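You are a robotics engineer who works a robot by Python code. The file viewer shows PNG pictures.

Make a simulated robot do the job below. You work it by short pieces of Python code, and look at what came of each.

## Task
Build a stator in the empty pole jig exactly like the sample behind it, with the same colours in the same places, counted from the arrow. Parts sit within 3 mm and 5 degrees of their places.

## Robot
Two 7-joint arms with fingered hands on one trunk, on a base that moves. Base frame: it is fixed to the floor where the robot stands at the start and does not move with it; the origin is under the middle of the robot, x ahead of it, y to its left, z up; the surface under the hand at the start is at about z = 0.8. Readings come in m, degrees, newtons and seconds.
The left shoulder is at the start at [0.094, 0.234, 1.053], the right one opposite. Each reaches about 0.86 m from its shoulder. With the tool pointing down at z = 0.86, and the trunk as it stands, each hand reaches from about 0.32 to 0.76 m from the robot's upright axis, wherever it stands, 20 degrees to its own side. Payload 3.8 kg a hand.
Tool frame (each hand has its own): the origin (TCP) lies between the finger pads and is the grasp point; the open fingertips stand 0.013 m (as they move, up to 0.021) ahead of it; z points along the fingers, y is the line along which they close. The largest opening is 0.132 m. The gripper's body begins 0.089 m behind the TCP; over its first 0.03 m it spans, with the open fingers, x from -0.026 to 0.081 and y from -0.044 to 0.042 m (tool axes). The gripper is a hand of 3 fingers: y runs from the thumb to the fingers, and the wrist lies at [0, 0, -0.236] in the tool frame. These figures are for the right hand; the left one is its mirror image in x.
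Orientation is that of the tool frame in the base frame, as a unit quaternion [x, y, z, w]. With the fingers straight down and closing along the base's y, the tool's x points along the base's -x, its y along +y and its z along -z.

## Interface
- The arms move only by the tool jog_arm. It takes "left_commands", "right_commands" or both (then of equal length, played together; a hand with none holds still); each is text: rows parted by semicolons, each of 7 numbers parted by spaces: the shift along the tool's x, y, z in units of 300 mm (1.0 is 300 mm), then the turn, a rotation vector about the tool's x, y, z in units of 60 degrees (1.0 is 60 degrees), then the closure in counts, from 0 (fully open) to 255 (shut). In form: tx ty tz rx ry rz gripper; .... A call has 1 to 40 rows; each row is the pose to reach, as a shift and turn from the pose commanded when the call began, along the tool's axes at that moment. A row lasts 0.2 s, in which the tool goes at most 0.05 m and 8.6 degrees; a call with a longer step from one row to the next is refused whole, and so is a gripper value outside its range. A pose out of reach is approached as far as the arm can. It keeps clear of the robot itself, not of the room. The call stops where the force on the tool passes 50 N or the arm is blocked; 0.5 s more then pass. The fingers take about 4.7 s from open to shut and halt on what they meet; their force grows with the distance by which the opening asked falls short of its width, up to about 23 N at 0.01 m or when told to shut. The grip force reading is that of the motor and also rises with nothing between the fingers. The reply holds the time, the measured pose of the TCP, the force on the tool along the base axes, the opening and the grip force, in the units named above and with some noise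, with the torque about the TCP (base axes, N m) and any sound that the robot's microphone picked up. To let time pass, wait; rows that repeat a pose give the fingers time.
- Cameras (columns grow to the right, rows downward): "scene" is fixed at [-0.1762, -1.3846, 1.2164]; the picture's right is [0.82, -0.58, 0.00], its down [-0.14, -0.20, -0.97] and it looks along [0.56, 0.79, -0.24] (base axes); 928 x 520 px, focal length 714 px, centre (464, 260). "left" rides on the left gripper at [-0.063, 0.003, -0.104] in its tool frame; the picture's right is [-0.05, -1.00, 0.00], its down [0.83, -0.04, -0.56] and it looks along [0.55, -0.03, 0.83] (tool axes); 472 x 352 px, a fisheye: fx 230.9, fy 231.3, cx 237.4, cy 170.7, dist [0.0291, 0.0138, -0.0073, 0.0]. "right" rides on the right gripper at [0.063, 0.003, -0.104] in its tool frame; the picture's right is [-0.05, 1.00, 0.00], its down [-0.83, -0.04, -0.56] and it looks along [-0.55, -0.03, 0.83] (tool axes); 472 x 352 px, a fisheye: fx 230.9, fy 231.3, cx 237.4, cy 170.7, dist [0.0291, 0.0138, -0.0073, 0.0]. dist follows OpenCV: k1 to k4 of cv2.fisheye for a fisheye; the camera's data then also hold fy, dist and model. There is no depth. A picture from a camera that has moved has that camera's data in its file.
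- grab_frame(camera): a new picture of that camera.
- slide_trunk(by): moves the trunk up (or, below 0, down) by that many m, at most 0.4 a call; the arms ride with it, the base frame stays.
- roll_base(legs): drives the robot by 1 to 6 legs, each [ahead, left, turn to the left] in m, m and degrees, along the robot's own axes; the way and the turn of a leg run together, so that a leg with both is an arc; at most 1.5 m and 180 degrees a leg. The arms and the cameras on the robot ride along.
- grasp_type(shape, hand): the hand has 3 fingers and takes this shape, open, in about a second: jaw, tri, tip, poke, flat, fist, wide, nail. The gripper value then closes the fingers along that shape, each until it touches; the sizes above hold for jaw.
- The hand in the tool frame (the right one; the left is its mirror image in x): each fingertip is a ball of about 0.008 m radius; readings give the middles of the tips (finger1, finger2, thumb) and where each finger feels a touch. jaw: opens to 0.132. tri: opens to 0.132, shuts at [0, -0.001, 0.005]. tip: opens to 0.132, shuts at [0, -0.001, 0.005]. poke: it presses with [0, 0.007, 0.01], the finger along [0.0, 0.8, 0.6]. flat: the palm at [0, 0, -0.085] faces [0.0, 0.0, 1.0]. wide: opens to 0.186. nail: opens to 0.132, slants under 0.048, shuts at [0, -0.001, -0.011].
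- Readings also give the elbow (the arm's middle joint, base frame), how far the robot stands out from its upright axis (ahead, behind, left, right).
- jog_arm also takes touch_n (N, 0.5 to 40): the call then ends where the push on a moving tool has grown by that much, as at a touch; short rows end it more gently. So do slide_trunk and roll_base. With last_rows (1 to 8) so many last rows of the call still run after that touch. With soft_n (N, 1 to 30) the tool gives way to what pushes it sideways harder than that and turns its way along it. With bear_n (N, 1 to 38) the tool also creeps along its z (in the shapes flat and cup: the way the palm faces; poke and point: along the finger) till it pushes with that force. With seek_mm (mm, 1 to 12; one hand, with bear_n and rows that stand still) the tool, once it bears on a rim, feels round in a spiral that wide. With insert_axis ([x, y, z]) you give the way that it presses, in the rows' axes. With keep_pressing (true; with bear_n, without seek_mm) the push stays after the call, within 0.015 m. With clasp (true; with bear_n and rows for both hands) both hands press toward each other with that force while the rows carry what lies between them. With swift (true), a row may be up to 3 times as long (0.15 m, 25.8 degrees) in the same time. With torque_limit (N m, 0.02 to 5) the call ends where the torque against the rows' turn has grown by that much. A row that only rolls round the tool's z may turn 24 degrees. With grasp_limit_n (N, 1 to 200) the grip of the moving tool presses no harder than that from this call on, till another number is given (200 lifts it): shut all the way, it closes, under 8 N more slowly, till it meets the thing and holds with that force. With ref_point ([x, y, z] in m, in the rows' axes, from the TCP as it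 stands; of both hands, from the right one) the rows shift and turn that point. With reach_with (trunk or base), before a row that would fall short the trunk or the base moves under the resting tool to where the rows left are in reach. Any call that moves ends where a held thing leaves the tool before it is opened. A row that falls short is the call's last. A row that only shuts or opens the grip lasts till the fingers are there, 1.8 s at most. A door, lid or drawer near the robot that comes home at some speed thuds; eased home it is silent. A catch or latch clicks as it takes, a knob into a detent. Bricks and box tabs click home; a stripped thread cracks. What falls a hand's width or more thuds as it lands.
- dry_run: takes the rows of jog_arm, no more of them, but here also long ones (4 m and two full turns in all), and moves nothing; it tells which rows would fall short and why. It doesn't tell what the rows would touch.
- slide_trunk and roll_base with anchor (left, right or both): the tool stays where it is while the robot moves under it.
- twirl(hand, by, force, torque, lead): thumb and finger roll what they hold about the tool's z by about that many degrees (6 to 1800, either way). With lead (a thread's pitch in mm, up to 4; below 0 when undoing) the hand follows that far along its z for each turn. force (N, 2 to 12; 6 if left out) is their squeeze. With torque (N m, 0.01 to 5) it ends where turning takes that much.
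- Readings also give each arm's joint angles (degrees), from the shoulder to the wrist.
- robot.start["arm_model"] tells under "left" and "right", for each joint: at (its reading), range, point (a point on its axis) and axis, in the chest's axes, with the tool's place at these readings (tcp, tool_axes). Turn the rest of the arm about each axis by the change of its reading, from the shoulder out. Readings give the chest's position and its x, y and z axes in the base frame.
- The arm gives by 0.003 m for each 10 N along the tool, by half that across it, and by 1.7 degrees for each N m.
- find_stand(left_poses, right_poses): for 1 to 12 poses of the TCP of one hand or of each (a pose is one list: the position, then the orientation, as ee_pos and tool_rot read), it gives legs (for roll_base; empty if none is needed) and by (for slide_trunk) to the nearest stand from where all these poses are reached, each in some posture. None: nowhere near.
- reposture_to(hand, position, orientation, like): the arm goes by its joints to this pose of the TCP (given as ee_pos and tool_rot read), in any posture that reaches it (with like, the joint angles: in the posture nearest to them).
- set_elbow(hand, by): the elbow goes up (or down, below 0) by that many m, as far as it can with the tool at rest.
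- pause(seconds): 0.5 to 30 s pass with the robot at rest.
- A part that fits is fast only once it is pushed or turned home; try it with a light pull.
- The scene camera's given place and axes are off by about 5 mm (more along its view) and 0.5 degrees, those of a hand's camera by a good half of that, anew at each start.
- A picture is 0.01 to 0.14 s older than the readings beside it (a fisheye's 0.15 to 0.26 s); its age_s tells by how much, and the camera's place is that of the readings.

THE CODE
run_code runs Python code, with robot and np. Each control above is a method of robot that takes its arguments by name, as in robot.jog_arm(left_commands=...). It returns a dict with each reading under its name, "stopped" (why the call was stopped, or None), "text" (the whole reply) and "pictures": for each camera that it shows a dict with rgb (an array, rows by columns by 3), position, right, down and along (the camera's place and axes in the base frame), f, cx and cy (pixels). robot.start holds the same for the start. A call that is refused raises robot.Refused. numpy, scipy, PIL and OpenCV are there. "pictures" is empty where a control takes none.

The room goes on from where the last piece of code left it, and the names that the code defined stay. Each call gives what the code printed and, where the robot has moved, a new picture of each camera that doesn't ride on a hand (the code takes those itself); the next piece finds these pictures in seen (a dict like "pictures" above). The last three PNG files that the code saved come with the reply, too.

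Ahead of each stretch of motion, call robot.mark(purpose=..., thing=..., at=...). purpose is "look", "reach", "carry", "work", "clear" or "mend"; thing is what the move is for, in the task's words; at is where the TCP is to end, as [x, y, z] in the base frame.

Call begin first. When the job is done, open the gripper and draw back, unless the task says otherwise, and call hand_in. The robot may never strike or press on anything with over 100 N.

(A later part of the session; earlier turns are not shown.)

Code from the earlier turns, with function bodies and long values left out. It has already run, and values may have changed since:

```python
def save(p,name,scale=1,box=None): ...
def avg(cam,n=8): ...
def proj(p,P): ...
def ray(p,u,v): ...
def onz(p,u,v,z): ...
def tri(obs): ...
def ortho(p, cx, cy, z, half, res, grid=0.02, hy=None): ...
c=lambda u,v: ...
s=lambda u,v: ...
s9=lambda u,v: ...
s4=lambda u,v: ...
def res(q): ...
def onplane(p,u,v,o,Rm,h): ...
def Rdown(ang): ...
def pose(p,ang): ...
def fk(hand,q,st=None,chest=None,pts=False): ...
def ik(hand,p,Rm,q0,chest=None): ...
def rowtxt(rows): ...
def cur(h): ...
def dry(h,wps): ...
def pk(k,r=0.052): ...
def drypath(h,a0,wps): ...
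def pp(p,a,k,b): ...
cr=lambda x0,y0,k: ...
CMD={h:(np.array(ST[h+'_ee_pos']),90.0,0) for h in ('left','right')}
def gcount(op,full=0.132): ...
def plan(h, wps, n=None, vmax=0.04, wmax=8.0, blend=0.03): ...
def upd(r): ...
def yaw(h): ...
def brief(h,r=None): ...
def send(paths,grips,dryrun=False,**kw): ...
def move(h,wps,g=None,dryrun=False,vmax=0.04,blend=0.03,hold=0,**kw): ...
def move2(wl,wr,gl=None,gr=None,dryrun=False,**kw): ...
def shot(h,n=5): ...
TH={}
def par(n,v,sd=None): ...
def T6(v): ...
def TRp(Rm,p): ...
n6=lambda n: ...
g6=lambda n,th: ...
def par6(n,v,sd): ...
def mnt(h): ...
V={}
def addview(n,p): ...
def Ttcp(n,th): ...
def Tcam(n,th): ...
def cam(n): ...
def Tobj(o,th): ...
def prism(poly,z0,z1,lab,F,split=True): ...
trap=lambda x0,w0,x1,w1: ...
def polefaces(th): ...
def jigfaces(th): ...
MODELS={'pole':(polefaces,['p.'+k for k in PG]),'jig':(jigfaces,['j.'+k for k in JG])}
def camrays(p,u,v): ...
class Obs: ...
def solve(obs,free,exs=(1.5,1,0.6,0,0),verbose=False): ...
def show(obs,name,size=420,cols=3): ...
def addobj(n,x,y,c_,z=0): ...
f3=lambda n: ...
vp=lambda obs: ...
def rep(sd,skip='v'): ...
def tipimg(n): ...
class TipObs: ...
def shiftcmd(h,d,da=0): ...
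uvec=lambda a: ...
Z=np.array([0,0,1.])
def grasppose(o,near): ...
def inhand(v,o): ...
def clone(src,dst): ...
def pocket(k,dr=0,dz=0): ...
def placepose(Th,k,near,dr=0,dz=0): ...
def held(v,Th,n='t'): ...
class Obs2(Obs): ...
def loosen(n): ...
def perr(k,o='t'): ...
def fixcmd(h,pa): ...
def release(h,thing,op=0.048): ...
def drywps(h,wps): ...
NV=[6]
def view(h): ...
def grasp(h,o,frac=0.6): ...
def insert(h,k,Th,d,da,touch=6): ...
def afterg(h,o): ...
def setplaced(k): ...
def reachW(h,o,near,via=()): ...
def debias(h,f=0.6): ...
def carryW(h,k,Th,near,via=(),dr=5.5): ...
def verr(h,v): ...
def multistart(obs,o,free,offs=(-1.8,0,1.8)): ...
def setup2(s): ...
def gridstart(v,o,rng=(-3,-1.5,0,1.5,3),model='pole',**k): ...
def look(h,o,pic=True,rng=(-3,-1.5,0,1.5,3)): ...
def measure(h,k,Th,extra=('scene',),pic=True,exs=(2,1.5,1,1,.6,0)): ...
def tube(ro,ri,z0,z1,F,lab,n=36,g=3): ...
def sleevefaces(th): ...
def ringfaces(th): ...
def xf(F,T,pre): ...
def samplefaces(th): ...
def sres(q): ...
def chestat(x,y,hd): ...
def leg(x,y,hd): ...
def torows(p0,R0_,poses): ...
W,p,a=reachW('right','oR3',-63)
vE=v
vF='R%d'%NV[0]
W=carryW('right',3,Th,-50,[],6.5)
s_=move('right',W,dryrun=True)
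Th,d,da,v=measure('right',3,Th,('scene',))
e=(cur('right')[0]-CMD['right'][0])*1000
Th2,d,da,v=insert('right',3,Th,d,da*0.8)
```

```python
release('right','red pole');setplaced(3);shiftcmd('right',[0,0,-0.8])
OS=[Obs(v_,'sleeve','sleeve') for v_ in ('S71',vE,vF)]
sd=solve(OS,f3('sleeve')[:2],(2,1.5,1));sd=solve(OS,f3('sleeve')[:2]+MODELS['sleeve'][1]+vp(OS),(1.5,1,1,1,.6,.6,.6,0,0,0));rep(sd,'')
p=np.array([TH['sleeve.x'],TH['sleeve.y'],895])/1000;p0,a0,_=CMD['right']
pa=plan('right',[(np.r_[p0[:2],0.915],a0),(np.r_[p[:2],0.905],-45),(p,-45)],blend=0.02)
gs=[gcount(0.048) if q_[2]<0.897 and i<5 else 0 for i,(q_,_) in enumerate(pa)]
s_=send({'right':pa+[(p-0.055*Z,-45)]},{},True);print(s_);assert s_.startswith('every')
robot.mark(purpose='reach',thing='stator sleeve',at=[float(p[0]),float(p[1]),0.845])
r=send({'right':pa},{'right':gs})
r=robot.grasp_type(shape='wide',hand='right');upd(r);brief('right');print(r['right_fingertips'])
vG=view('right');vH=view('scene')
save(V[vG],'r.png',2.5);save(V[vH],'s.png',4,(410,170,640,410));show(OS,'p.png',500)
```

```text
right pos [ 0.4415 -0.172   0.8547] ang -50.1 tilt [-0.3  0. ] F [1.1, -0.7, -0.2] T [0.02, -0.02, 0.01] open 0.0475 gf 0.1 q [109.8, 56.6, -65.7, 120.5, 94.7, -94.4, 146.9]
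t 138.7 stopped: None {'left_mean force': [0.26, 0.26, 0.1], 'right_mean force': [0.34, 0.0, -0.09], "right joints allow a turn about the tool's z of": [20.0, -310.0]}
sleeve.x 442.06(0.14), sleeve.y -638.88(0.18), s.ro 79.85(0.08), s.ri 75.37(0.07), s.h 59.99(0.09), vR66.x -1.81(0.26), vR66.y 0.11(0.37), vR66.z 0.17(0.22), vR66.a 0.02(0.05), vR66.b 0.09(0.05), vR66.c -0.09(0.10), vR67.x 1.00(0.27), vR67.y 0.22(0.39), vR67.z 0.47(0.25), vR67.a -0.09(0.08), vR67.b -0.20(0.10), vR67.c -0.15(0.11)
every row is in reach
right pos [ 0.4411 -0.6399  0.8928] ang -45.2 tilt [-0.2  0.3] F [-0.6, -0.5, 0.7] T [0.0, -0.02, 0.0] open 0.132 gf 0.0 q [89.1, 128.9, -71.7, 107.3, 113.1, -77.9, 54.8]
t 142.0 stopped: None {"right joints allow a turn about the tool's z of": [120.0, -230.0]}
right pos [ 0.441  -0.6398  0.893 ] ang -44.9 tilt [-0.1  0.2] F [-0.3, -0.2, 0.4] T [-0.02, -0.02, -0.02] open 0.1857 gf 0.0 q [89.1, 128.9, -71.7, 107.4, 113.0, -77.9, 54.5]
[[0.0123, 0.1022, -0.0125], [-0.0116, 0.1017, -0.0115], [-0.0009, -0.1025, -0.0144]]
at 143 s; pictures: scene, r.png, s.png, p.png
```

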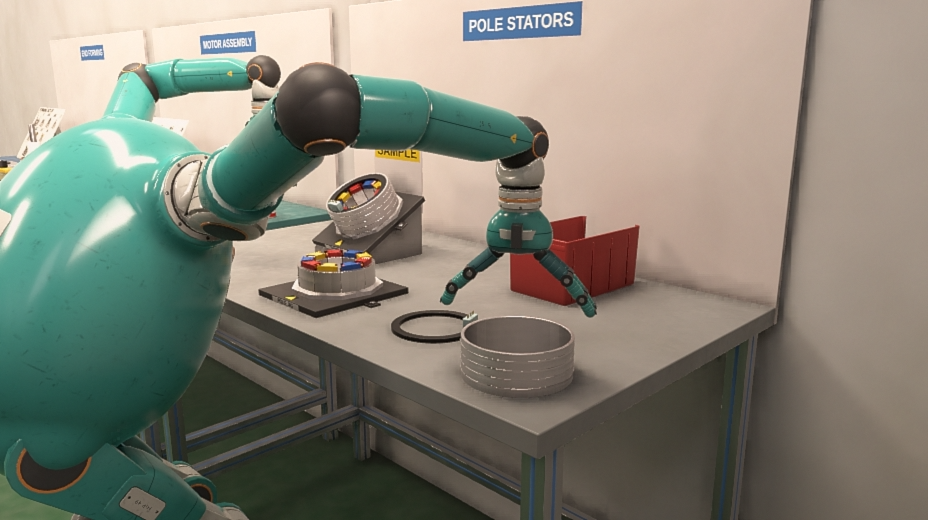

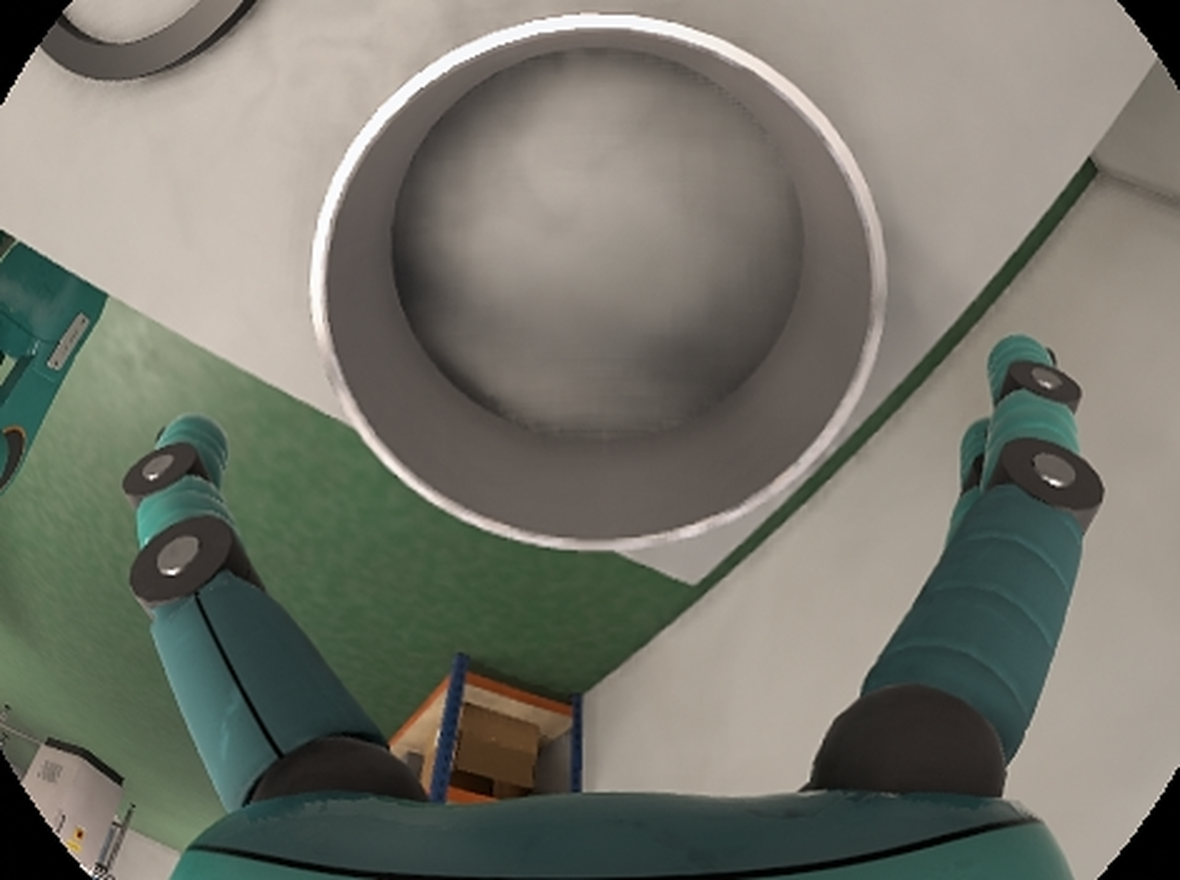

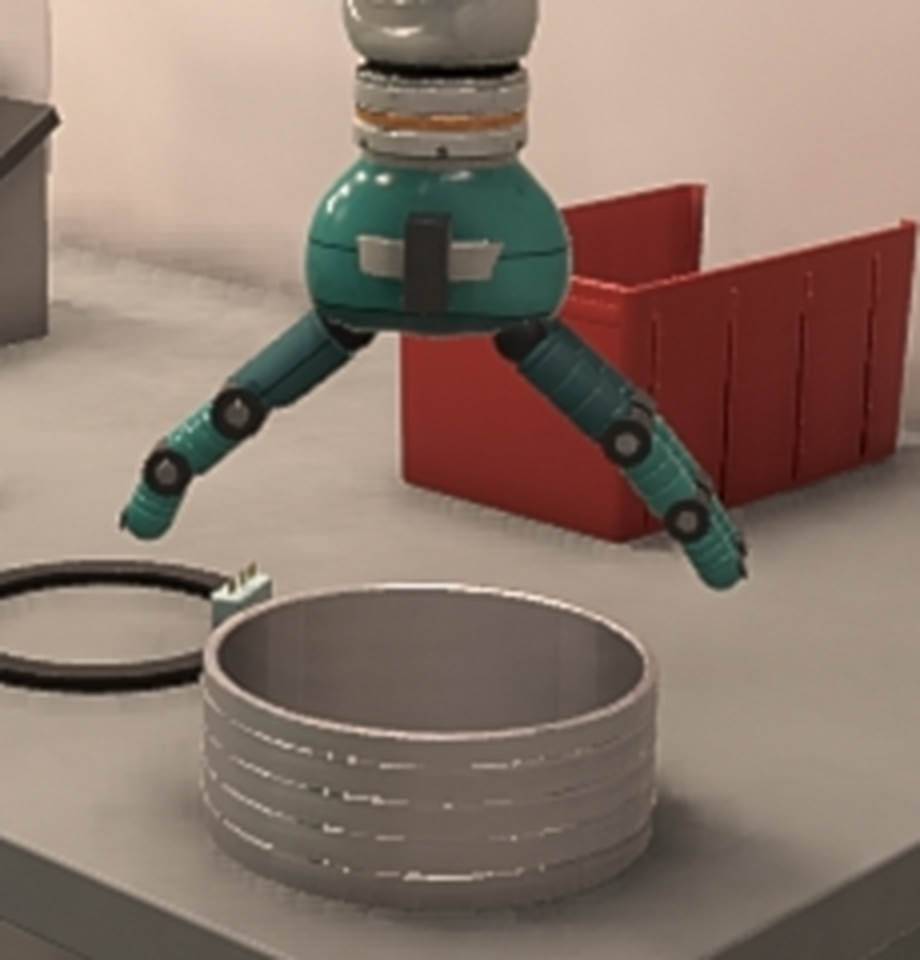

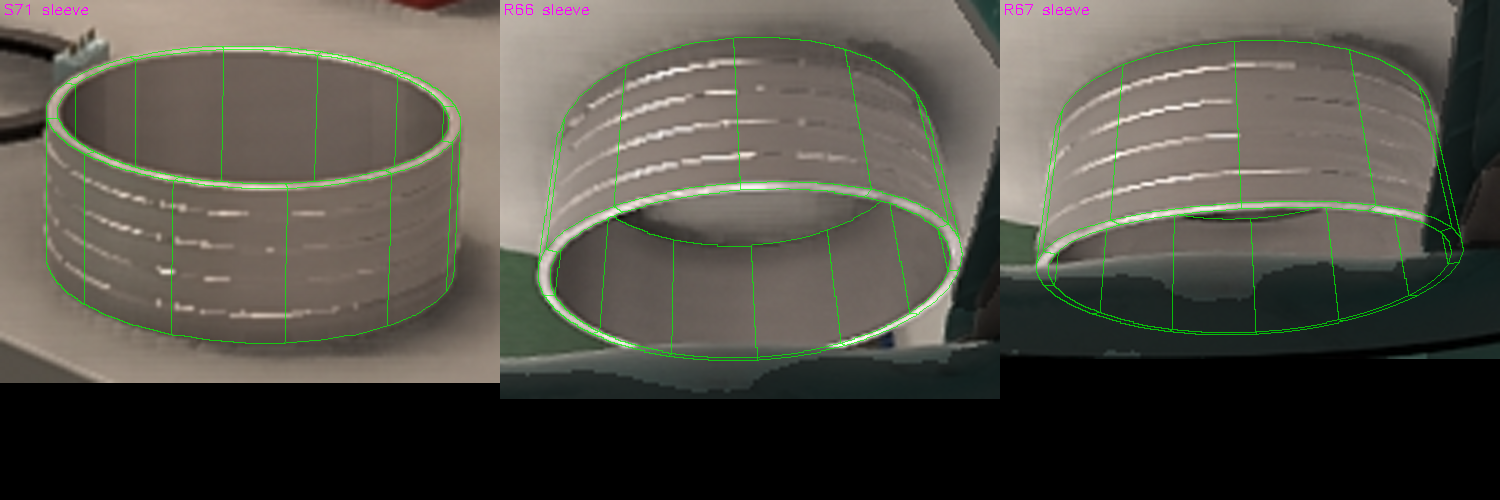

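```python
og=Obs(vG,'sleeve','sleeve');OS2=[og]+OS
sd=solve([og],n6('v'+vG),(1.5,1,1,.6));
sd=solve(OS2,f3('sleeve')[:2]+MODELS['sleeve'][1]+vp(OS2),(1,.6,.6,0,0,0));rep(sd,'')
def intool(v,o):
    T=np.linalg.inv(Ttcp(v,TH))@Tobj(o,TH);print('in tool',T[:3,3].round(1),'axis tilt',np.degrees(T[:2,2]).round(2));return T
T=intool(vG,'sleeve');e=(cur('right')[0]-CMD['right'][0]);print(e)
p=cur('right')[0]+cur('right')[1]@T[:3,3]/1000;p[2]=0.850;p=p-0.6*e+0.0003*uvec(-45);print(p)
assert np.linalg.norm(p[:2]-CMD['right'][0][:2])<0.006
pa=plan('right',[(p+0.02*Z,-45),(p,-45)],vmax=0.015,blend=0.01);n=len(pa)
r=send({'right':pa+[pa[-1]]*3},{'right':[gcount(0.177,0.186)]*n+[gcount(0.172,0.186),255,255]},grasp_limit_n=20)
print(r['right_fingertips'])
vI=view('right');vJ=view('scene')
clone('sleeve','t');o=Obs(vI,'t','sleeve');sd=solve([o],n6('t')[:5],(1.5,1,.6,0,0,0));rep(sd,'');Ts=intool(vI,'t')
show([o,og],'p.png',700);save(V[vJ],'s.png',4,(410,170,640,410))
```

```text
sleeve.x 442.22(0.14), sleeve.y -638.58(0.17), s.ro 79.53(0.04), s.ri 75.72(0.04), s.h 59.87(0.09), vR72.x -0.32(0.20), vR72.y -0.44(0.11), vR72.z 1.33(0.12), vR72.a -0.25(0.04), vR72.b 0.25(0.04), vR72.c 0.04(0.07), vR66.x -1.40(0.24), vR66.y 0.03(0.37), vR66.z 0.22(0.21), vR66.a -0.00(0.05), vR66.b 0.09(0.04), vR66.c -0.04(0.10), vR67.x 0.53(0.26), vR67.y 0.18(0.39), vR67.z 0.29(0.25), vR67.a -0.06(0.08), vR67.b 0.10(0.10), vR67.c -0.08(0.11)
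in tool [ 1.5  0.4 91.1] axis tilt [0.34 0.03]
[-0.00105981 -0.00091871 -0.002     ]
[ 0.44304598 -0.63834318  0.8512    ]
right pos [ 0.4433 -0.6399  0.8497] ang -44.9 tilt [-0.   0.4] F [1.7, -1.6, 1.2] T [0.08, 0.05, -0.03] open 0.1618 gf 19.8 q [88.8, 126.9, -77.7, 108.6, 110.6, -71.2, 55.3]
t 145.9 stopped: None {'left_mean force': [-0.06, 0.0, 0.08], 'right_mean force': [0.37, -0.26, 1.23], 'right_touch': [[0.0116, 0.0789, -0.0108], [-0.0097, 0.0794, -0.0113], [0.0005, -0.0802, -0.0115]], "right joints allow a turn about the tool's z of": [120.0, -230.0]}
[[0.012, 0.0865, -0.0038], [-0.0124, 0.0863, -0.0032], [-0.0005, -0.0887, -0.0037]]
t.x 443.14(0.03), t.y -638.22(0.02), t.z 0.29(0.03), t.a 0.06(0.03), t.b 0.68(0.03)
in tool [ 0.9 -1.1 48.8] axis tilt [0.67 0.25]
at 146 s; pictures: scene, p.png, s.png
```

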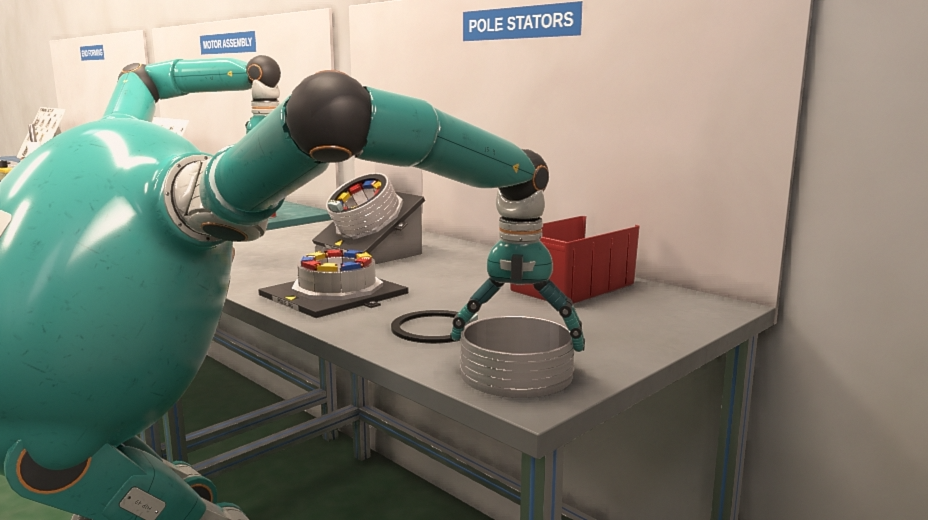

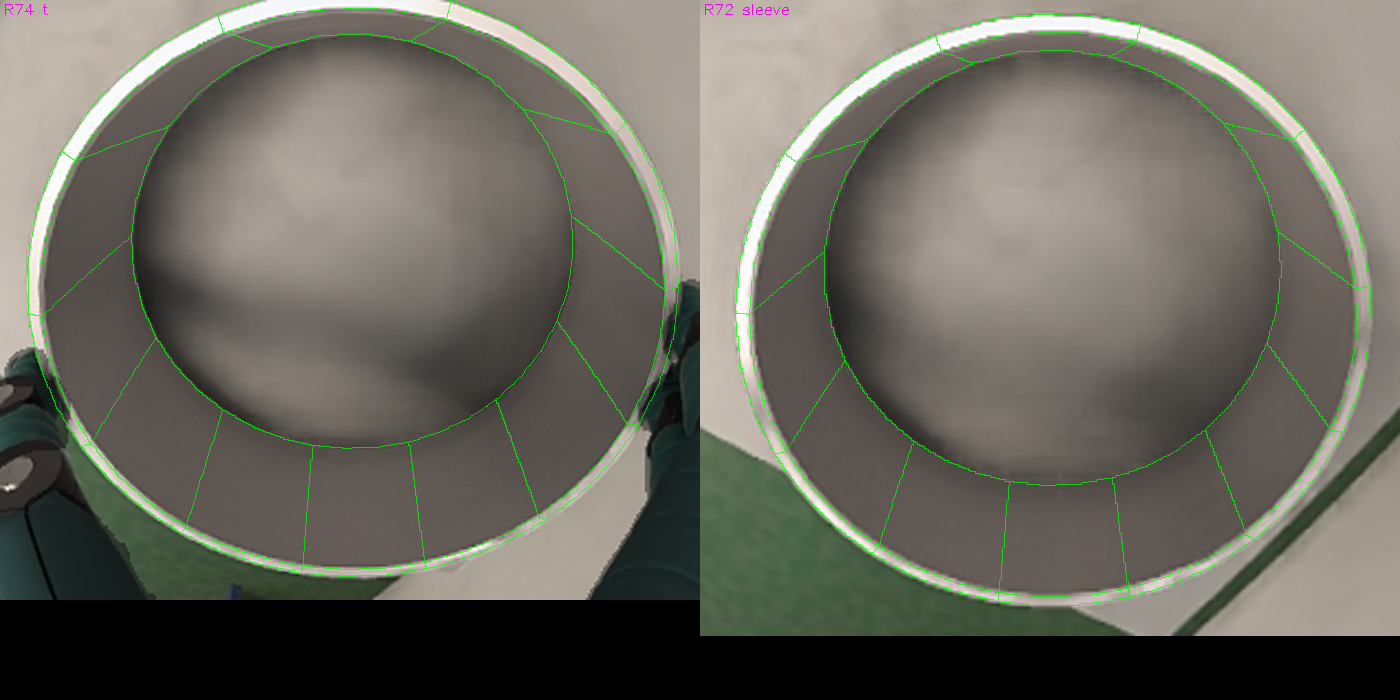

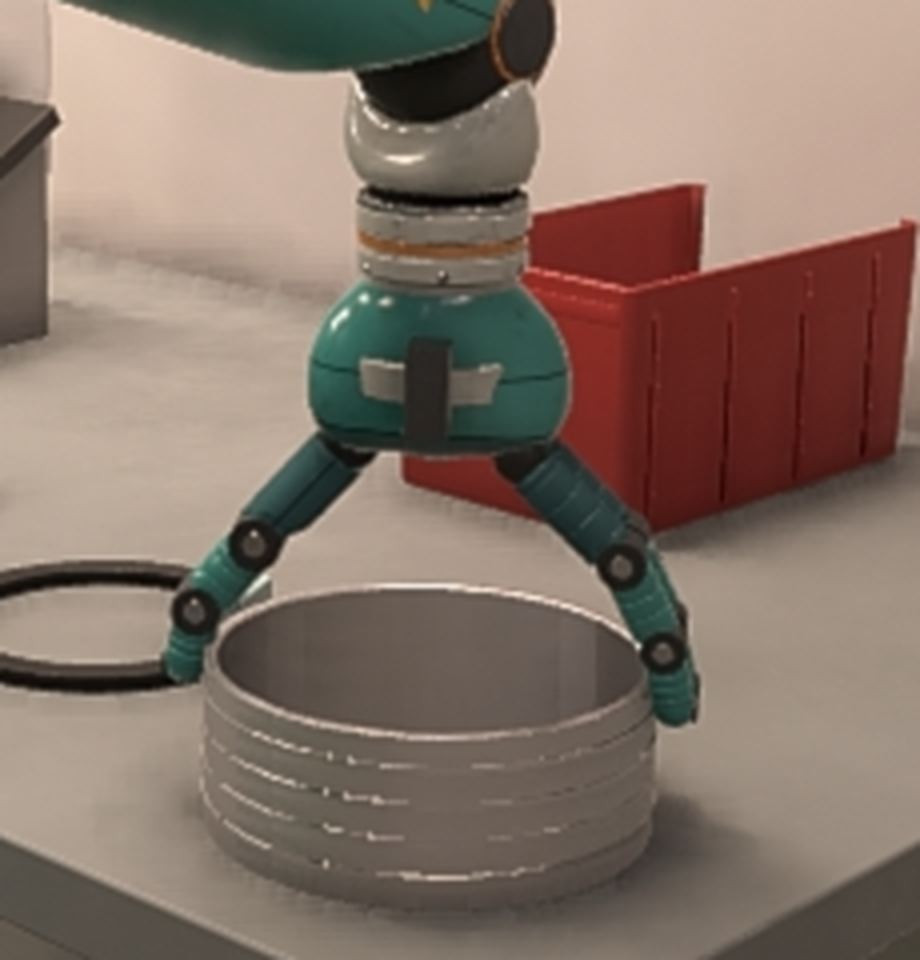

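```python
debias('right')
robot.mark(purpose='carry',thing='stator sleeve',at=[0.405,-0.127,0.871])
p0,a0,_=CMD['right']
r=move('right',[(p0+0.025*Z,a0)],vmax=0.008,hold=1)
v=view('right');held(v,Ts);o=Obs(v,'t','sleeve');sd=solve([o],n6('t')[:5],(1.5,1,.6,0,0,0));rep(sd,'');Ts=intool(v,'t')
show([o],'p.png',700)
```

```text
cmd err [ 0.3 -1.6 -1.5]
right pos [ 0.4433 -0.6394  0.8744] ang -44.9 tilt [-0.1  0.2] F [-0.6, 0.3, -4.0] T [0.03, -0.02, 0.0] open 0.161 gf 20.4 q [89.6, 128.0, -74.4, 108.0, 111.7, -75.3, 55.2]
t 147.2 stopped: None {'right_touch': [[0.0105, 0.0789, -0.011], [-0.0099, 0.0785, -0.0108], [-0.0002, -0.0813, -0.01]], "right joints allow a turn about the tool's z of": [120.0, -230.0]}
t.x 442.72(0.03), t.y -638.48(0.02), t.z 24.34(0.03), t.a -0.85(0.03), t.b 1.09(0.03)
in tool [ 0.2 -0.9 49.5] axis tilt [ 1.46 -0.03]
at 147 s; pictures: scene, p.png
```

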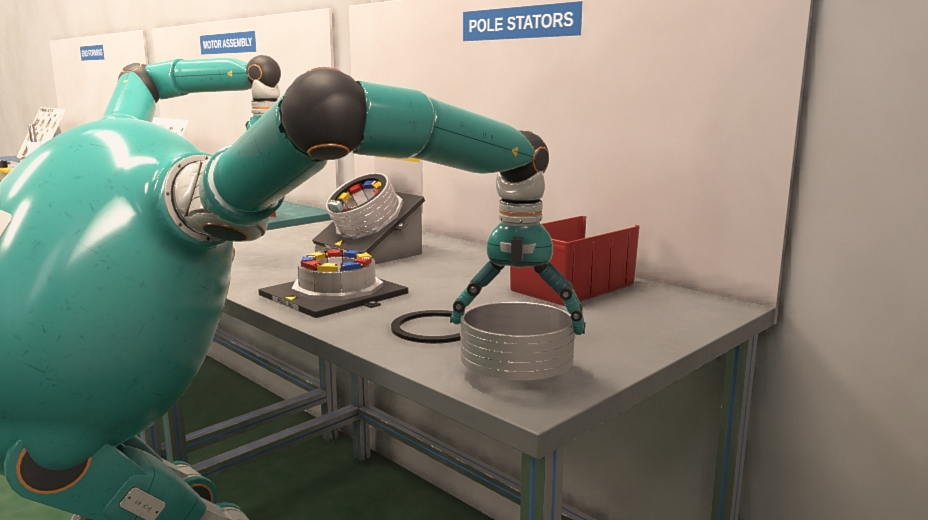

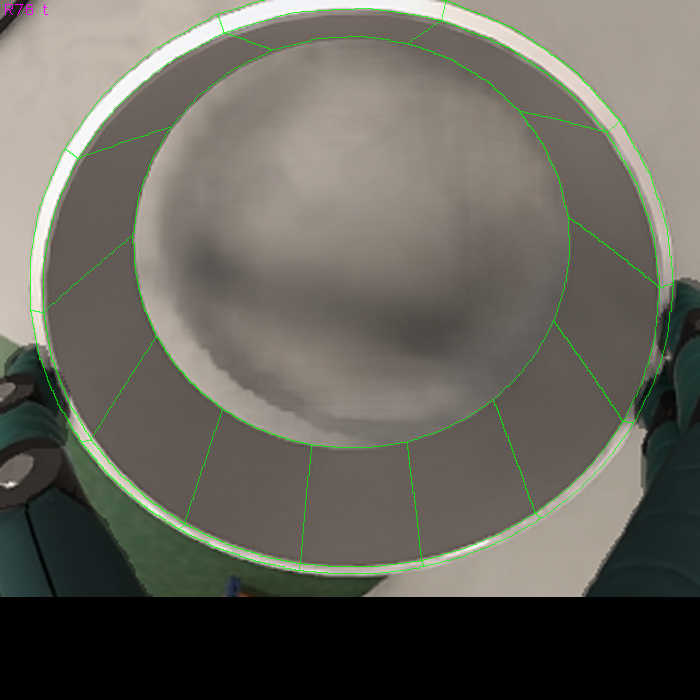

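```python
p0,a0,_=CMD['right'];b=-25
q=(np.array([TH['jig.x']-0.8,TH['jig.y'],TH['ztab']+67.5])-Rdown(b)@Ts[:3,3])/1000;print(q)
W=[(np.r_[p0[0]-0.005,p0[1]+0.06,0.942],a0+3),(np.r_[q[:2],0.942],b),(q,b)]
s_=move('right',W+[(q-0.05*Z,b)],dryrun=True);print(s_);assert s_.startswith('every')
pa=plan('right',W[:2],vmax=0.028,blend=0.03);pa+=[(np.r_[q[:2],z],b) for z in (0.938,0.93,0.922,q[2],q[2],q[2])]
r=send({'right':pa},{})
def statorfaces(th):
    F=[f for f in jigfaces(th) if f[1][0]!='r' and f[1][0]!='c']
    P=[f for f in polefaces(th) if f[1] not in('caps0','caps1','caps2','caps3','kT','ks1','ks3','shs1')]
    for k in range(9): F+=xf(P,T6(np.r_[(55.1+th['q.r%d'%k])*uvec(40*k)[:2],th['q.z'],0,0,40*k]),'P%d'%k)
    return F
par('q.z',13.6,1)
for k in range(9): par('q.r%d'%k,0,0.7)
MODELS['stator']=(statorfaces,['q.z']+['q.r%d'%k for k in range(9)])
def msleeve(Ts,pic=True):
    v=view('right');held(v,Ts);o=Obs2(v,'t','sleeve',bg=[('jig','stator')]);solve([o],n6('t')[:5],(1,.6,0));Ts=intool(v,'t')
    oj=Obs(v,'jig','stator',occ=[('t','sleeve')]);sd=solve([oj],n6('v'+v),(2,1.5,1,.6,.6,0));rep(sd,'')
    held(v,Ts);vs=view('scene');os_=[Obs2(e,'t','sleeve',bg=[('jig','stator')]) for e in (v,vs)]
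    sd=solve(os_,n6('t')[:5],(1,.6,0,0));rep(sd,'');Ts=intool(v,'t');T=Tobj('t',TH)
    d=np.array([TH['jig.x'],TH['jig.y'],TH['ztab']+21])-T[:3,3];tl=np.degrees(T[:2,2]);print('to go',d.round(1),'axis leans (deg, base x y)',tl.round(2))
    if pic: show(os_+[oj],'p.png',640);save(V[v],'r.png',3)
    return Ts,d,tl,v
Ts,d,tl,v=msleeve(Ts);print((cur('right')[0]-CMD['right'][0])*1000)
```

```text
[ 0.40484886 -0.12717218  0.91756227]
every row is in reach
right pos [ 0.4057 -0.1277  0.9179] ang -25.2 tilt [-0.3  0.2] F [-0.2, 0.0, -4.0] T [0.01, 0.01, 0.05] open 0.1621 gf 20.0 q [120.7, 49.8, -64.4, 118.5, 103.8, -97.1, 130.3]
t 152.7 stopped: None {'left_mean force': [-0.16, -0.07, 0.18], 'right_mean force': [-0.1, 0.18, -4.26], 'right_touch': [[0.0115, 0.0787, -0.011], [-0.0103, 0.078, -0.0113], [0.0, -0.0815, -0.0096]], "right joints allow a turn about the tool's z of": [40.0, -300.0]}
in tool [ 0.1 -0.7 49.7] axis tilt [1.62 0.03]
vR77.x -0.78(0.04), vR77.y -0.00(0.05), vR77.z 0.47(0.05), vR77.a -0.26(0.04), vR77.b 0.46(0.03), vR77.c -0.08(0.02)
t.x 404.95(0.03), t.y -127.62(0.02), t.z 67.02(0.03), t.a -0.71(0.03), t.b 0.89(0.03)
in tool [ 0.1 -0.6 49.8] axis tilt [1.68 0.04]
to go [ -0.   1. -46.] axis leans (deg, base x y) [0.6  0.97]
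[ 0.85114075 -0.52781654  0.33772886]
at 153 s; pictures: scene, p.png, r.png
```

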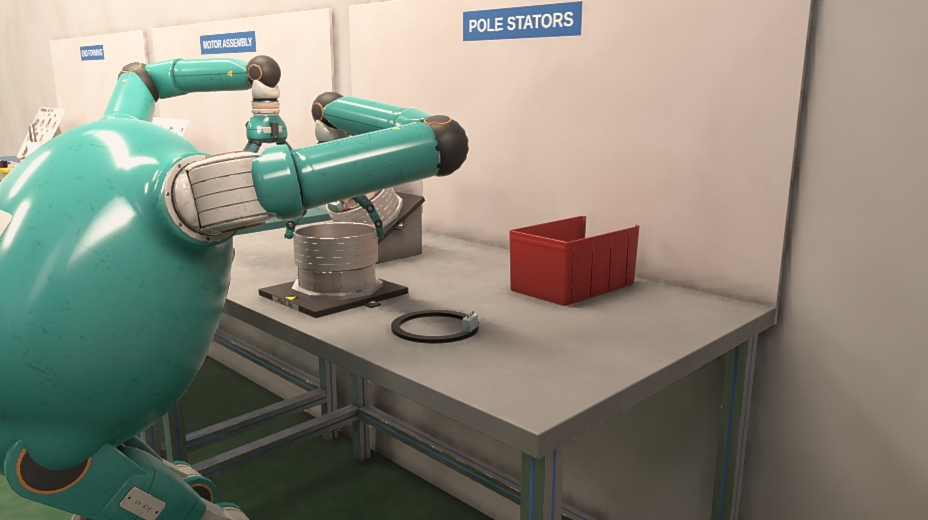

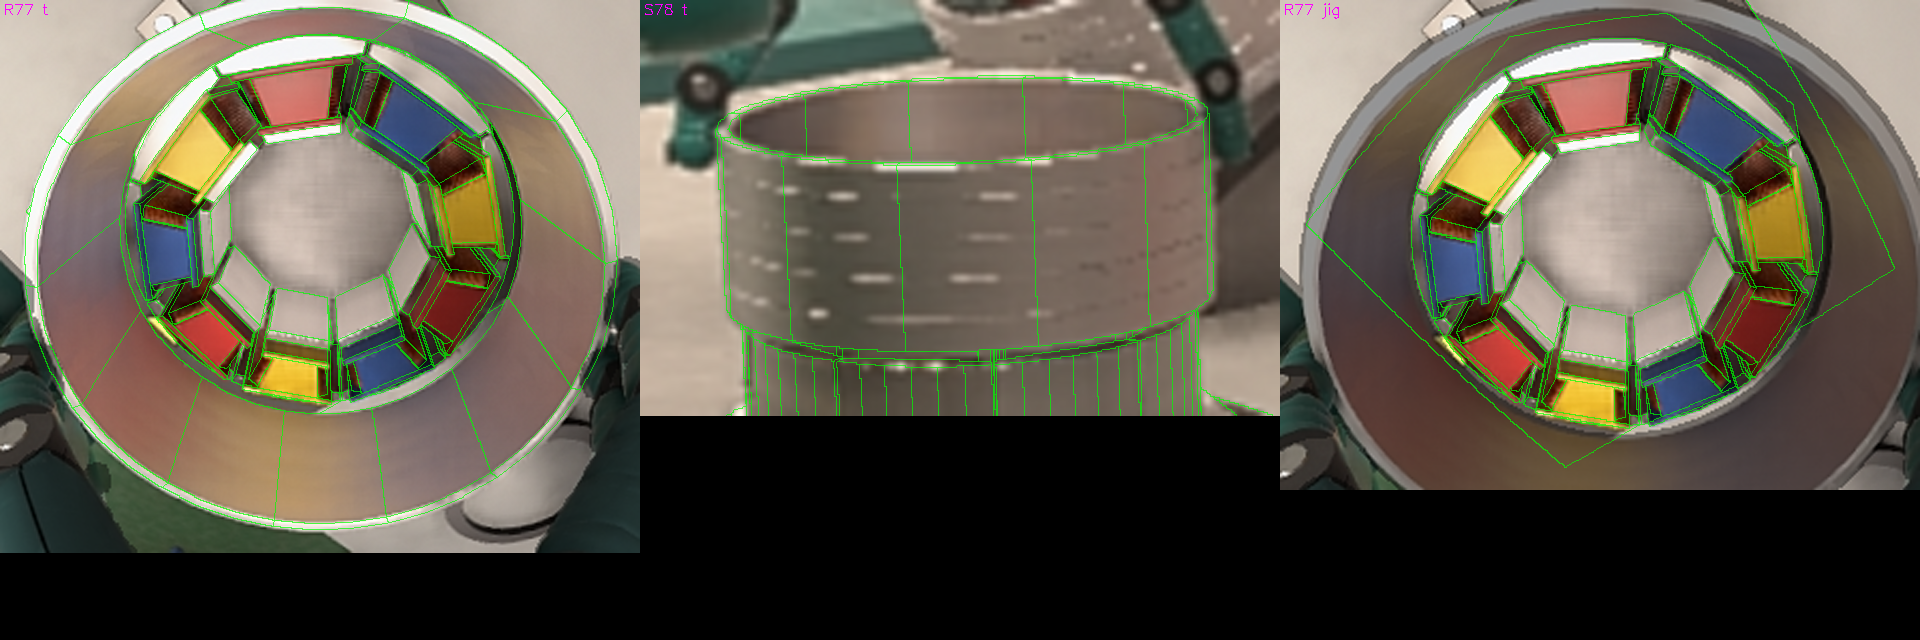

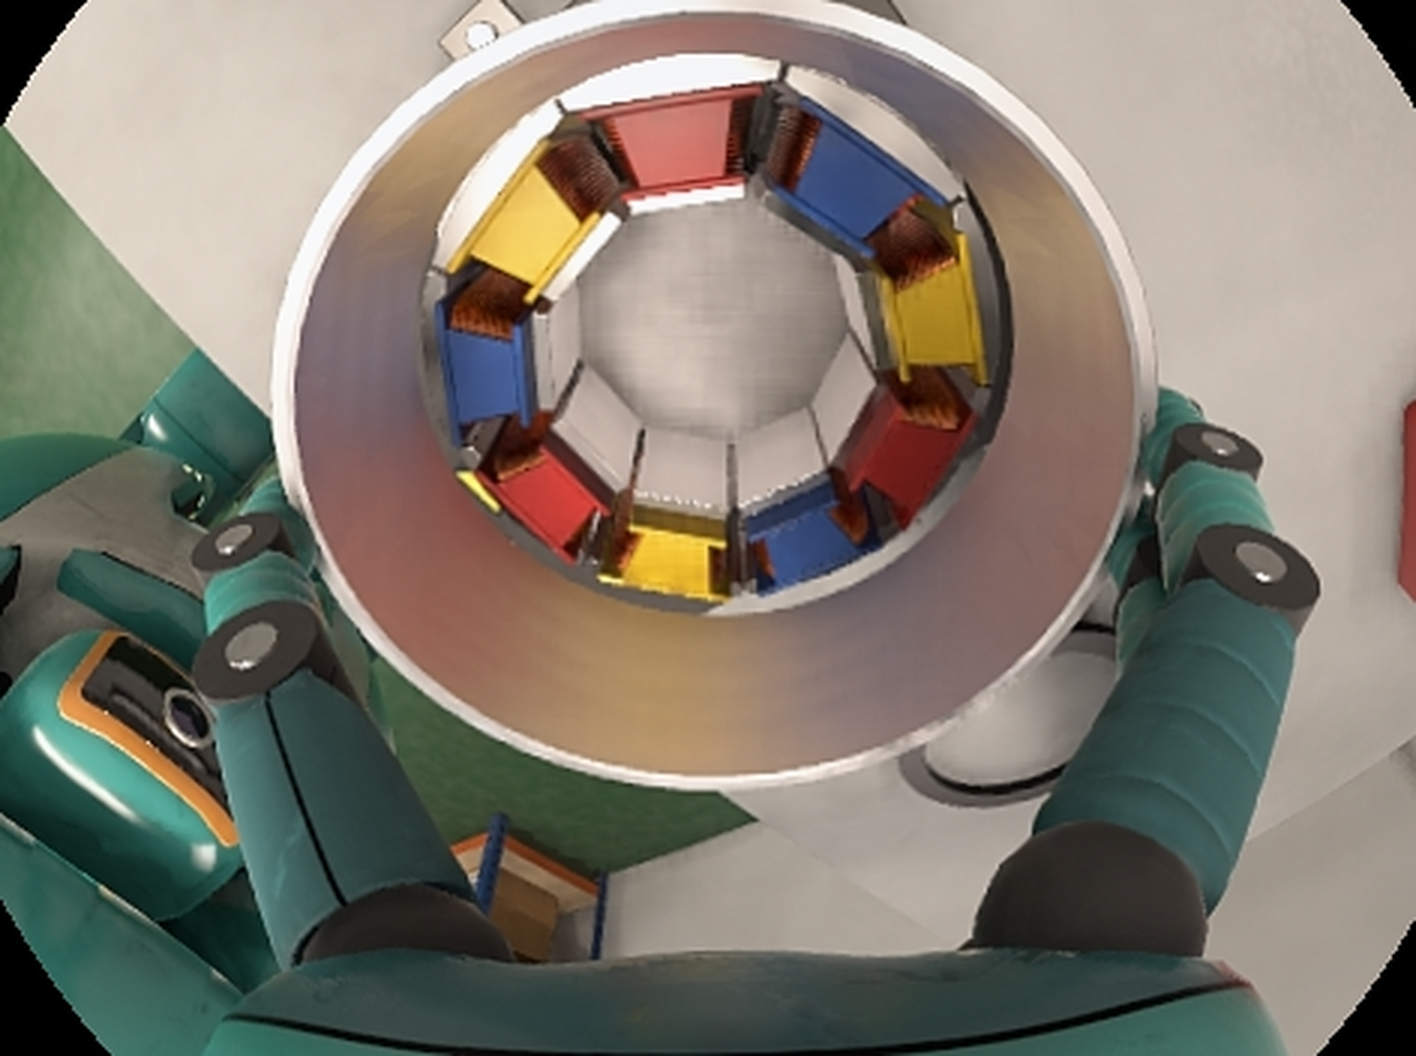

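```python
oj=Obs(v,'jig','stator',occ=[('t','sleeve')]);sd=solve([oj],MODELS['stator'][1][1:],(0,0,0));rep(sd,'')
from scipy.optimize import minimize
rr_=np.array([TH['q.r%d'%k] for k in range(9)]);U=np.array([uvec(TH['jig.c']+40*k)[:2] for k in range(9)])
f=minimize(lambda c_:np.log(np.exp((rr_-U@c_)*6).sum())/6,[0,0]);print('best centre',f.x,'max excess',(rr_-U@f.x).max())
e=(cur('right')[0]-CMD['right'][0])*1000
dxy=np.r_[d[:2]+f.x+0.25*e[:2],0]/1000;print(dxy)
p0,b,_=CMD['right'];lean=np.r_[np.radians(tl),0]
zs=[0.5,2,3.5,5,6.5,8,10,13]+list(np.arange(17,42,4))+[43.5,45.5,47,48.5,50]
pa=[(p0+dxy-Z*z/1000-0.5*lean*max(0,z-6)/1000,b) for z in zs]
robot.mark(purpose='work',thing='stator sleeve',at=(p0+dxy-0.046*Z).tolist())
r=send({'right':pa},{},touch_n=7)
Ts2,d,tl,v=msleeve(Ts)
```

```text
q.r0 -0.32(0.06), q.r1 0.32(0.06), q.r2 -0.02(0.07), q.r3 -0.13(0.07), q.r4 -0.25(0.05), q.r5 0.14(0.04), q.r6 0.19(0.03), q.r7 -0.18(0.03), q.r8 0.45(0.05)
best centre [-0.19346561  0.10400985] max excess 0.27347370773227914
[-2.89725702e-06  9.40839995e-04  0.00000000e+00]
right pos [ 0.404  -0.127   0.8733] ang -25.2 tilt [-0.3  0.5] F [0.3, -0.4, -2.2] T [0.02, 0.0, -0.02] open 0.1623 gf 20.3 q [116.0, 49.0, -67.4, 120.6, 97.8, -93.8, 131.0]
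t 157.5 stopped: stopped in row 20 (right hand): the force on the tool changed by as much as was asked; the commanded pose now lies on the row's line, as far along as the tool got {'right_touch': [[0.0114, 0.0791, -0.0106], [-0.0102, 0.0792, -0.0115], [0.0, -0.0811, -0.0093]], "right joints allow a turn about the tool's z of": [40.0, -300.0], 'stopped in row 20 (right hand)': "the force on the tool changed by as much as was asked; the commanded pose now lies on the row's line, as far along as the tool got"}
in tool [ 0.5 -0.6 49.8] axis tilt [ 1.33 -0.03]
vR79.x 0.16(0.02), vR79.y 0.49(0.02), vR79.z 1.44(0.03), vR79.a -0.16(0.02), vR79.b 0.32(0.03), vR79.c -0.05(0.01)
t.x 404.38(0.03), t.y -125.46(0.02), t.z 21.46(0.03), t.a 0.02(0.03), t.b 0.44(0.03)
in tool [ 0.8 -0.5 49.8] axis tilt [0.92 0.  ]
to go [ 0.6 -1.2 -0.5] axis leans (deg, base x y) [0.42 0.13]
at 157 s; pictures: scene, p.png, r.png
```

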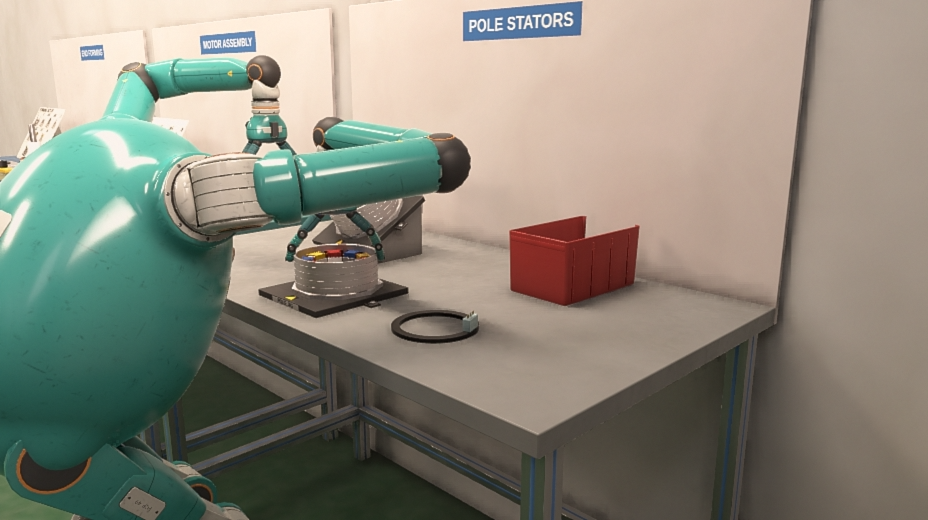

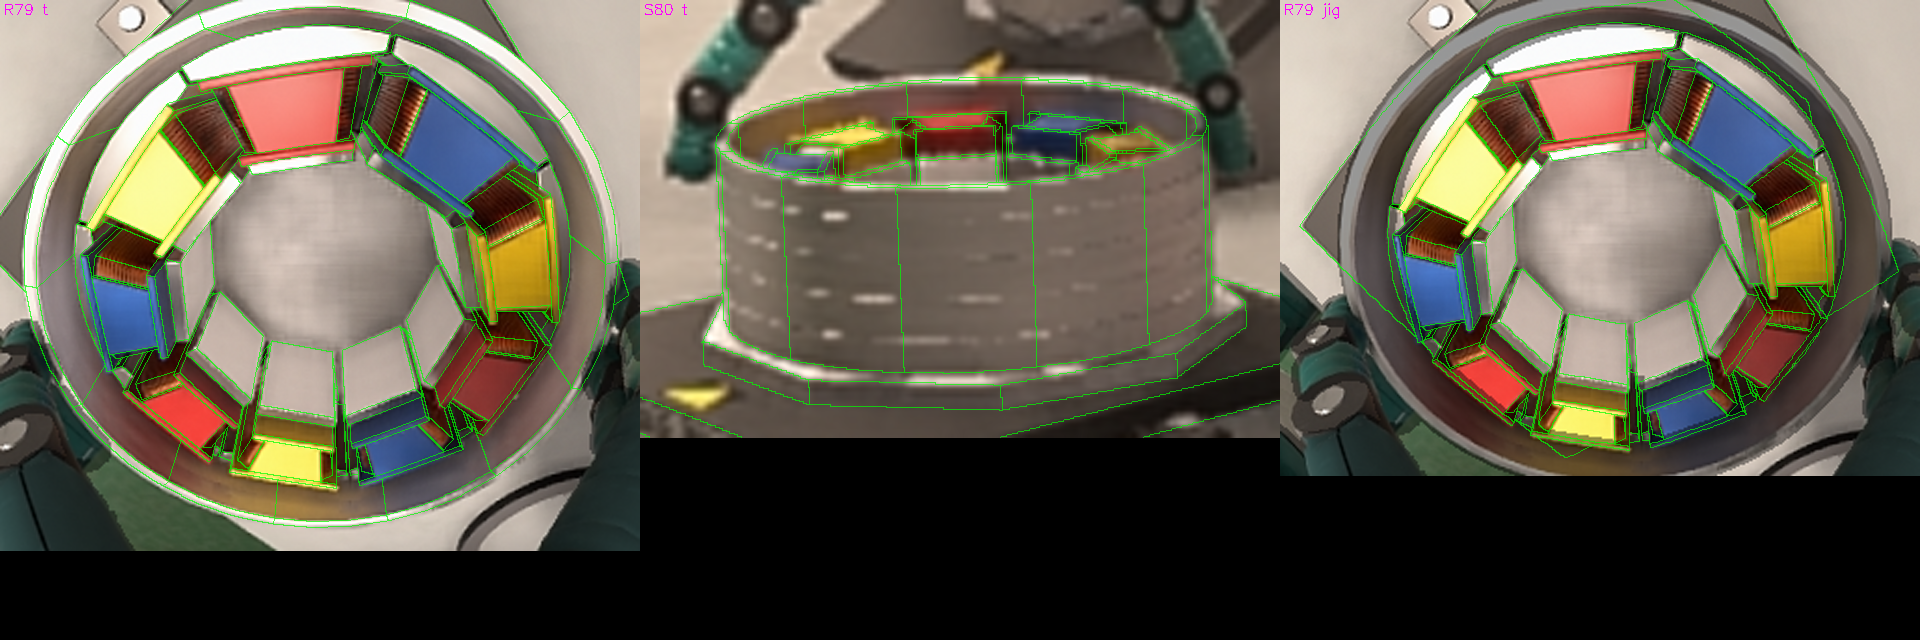

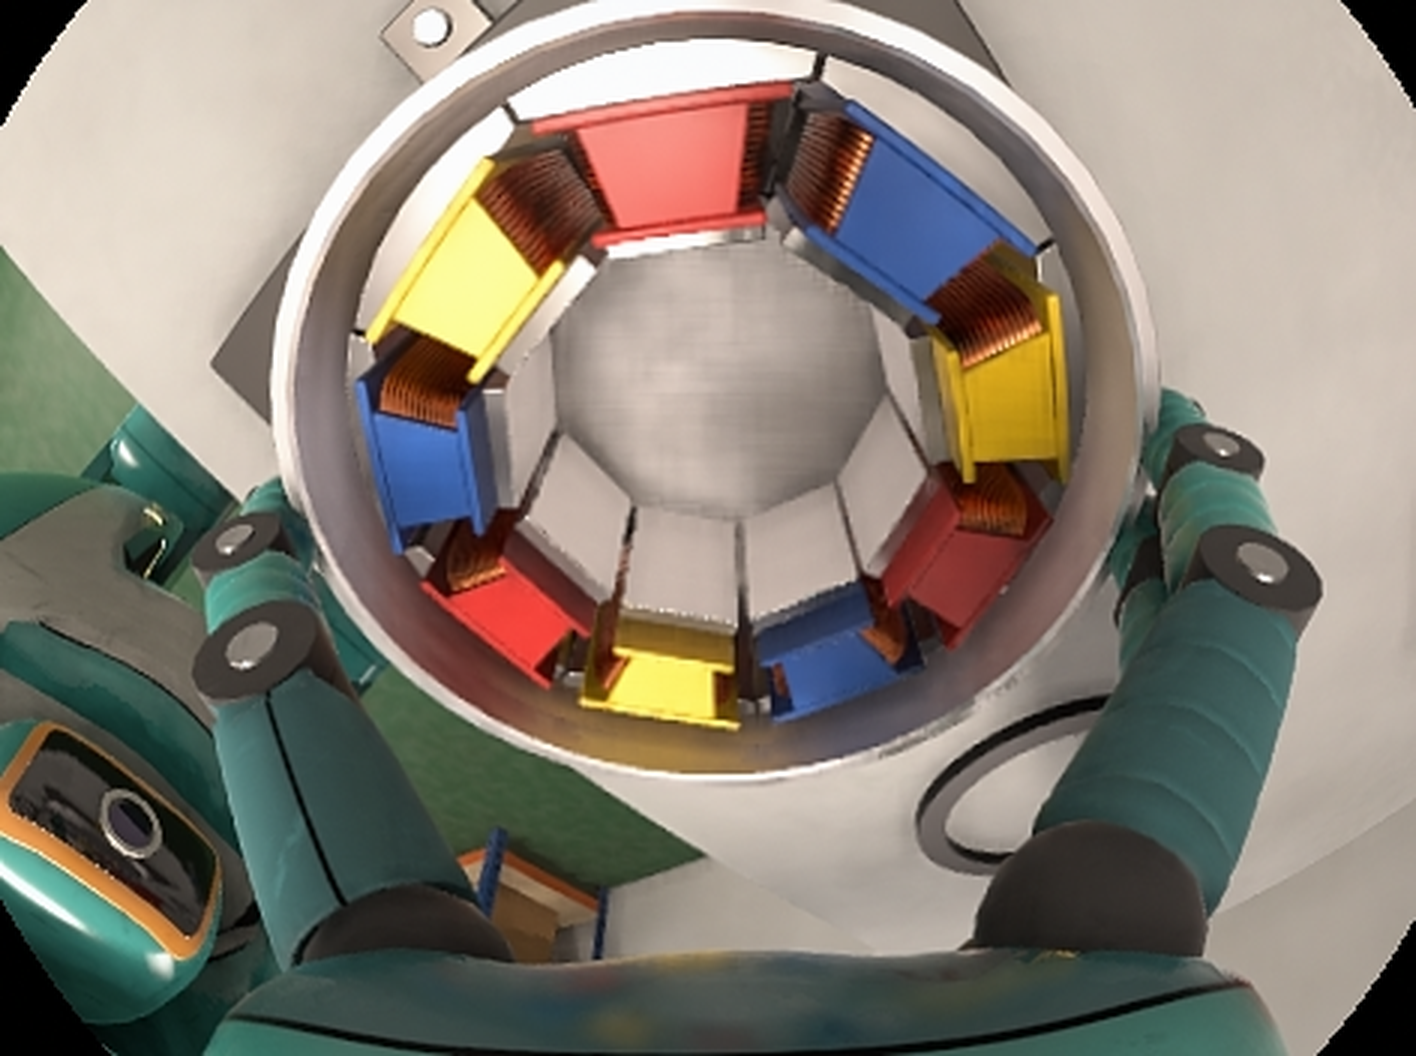

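```python
fixcmd('right',pa)
p0,a0,_=CMD['right']
robot.mark(purpose='clear',thing='stator sleeve',at=p0.tolist())
r=send({'right':[(p0,a0)]},{'right':gcount(0.176,0.186)})
vK=view('right');vL=view('scene')
oj=Obs(vK,'jig','stator',occ=[('t','sleeve')]);solve([oj],n6('v'+vK),(1.5,1,.6,0))
clone('t','slv');os_=[Obs2(e,'slv','sleeve',bg=[('jig','stator')]) for e in (vK,vL)]
sd=solve(os_,n6('slv')[:5],(1,.6,0,0));rep(sd,'');print('top centre',(Tobj('slv',TH)@[0,0,TH['s.h'],1]).round(1),TH['jig.x'],TH['jig.y'])
shiftcmd('right',[0,0,-1.0])
def ringgrasp(z=22.0):
    a=TH['ring.c'];return (np.array([TH['ring.x'],TH['ring.y'],TH['ztab']+z])+((TH['g.x0']+TH['g.x1'])/2+0.4)*uvec(a))/1000,a
p,a=ringgrasp();p0,a0,_=CMD['right']
pa=plan('right',[(np.r_[p0[:2],0.915],a0),((0.465,-0.37,0.91),a),(np.r_[p[:2],0.885],a),(np.r_[p[:2],0.86],a)],vmax=0.022,blend=0.015);pa+=[pa[-1]]*2
gs=[gcount(0.176,0.186) if i<2 else gcount(0.034,0.186) for i in range(len(pa))];print([round(q_[2],3) for q_,_ in pa[:5]])
s_=send({'right':pa+[(p,a)]},{},True);print(s_);assert s_.startswith('every')
robot.mark(purpose='reach',thing='connector ring',at=p.tolist())
r=send({'right':pa},{'right':gs});print(r['right_fingertips'])
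vM=view('right');vN=view('scene');save(V[vM],'r.png',2.5);save(V[vN],'s.png',6,(380,230,540,350))
```

```text
right pos [ 0.4035 -0.1266  0.8735] ang -25.2 tilt [-0.3  0.5] F [-0.3, -0.3, 0.5] T [0.03, -0.02, 0.01] open 0.1756 gf 0.1 q [116.0, 48.9, -67.4, 120.6, 97.8, -93.8, 131.2]
t 159.0 stopped: None {'left_mean force': [-0.04, -0.14, 0.0], 'right_mean force': [0.17, -0.17, -0.3], "right joints allow a turn about the tool's z of": [40.0, -300.0]}
slv.x 404.47(0.03), slv.y -125.59(0.02), slv.z 22.02(0.03), slv.a -0.04(0.03), slv.b 0.36(0.03)
top centre [ 404.8 -125.4  882.5    1. ] 404.92674736445736 -126.64882236844448
[np.float64(0.882), np.float64(0.9), np.float64(0.915), np.float64(0.914), np.float64(0.914)]
every row is in reach
right pos [ 0.4886 -0.4624  0.8572] ang -57.5 tilt [-0.2  0.4] F [0.1, 0.5, 0.1] T [0.0, -0.02, 0.01] open 0.0334 gf 0.1 q [93.8, 106.0, -63.7, 119.3, 102.9, -82.4, 103.6]
t 163.6 stopped: None {'left_mean force': [0.04, -0.41, 0.03], 'right_mean force': [-0.02, 0.27, -0.36], "right joints allow a turn about the tool's z of": [60.0, -270.0]}
[[0.0123, 0.025, 0.0054], [-0.0121, 0.0241, 0.0046], [0.0002, -0.0264, 0.0042]]
at 164 s; pictures: scene, r.png, s.png
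```

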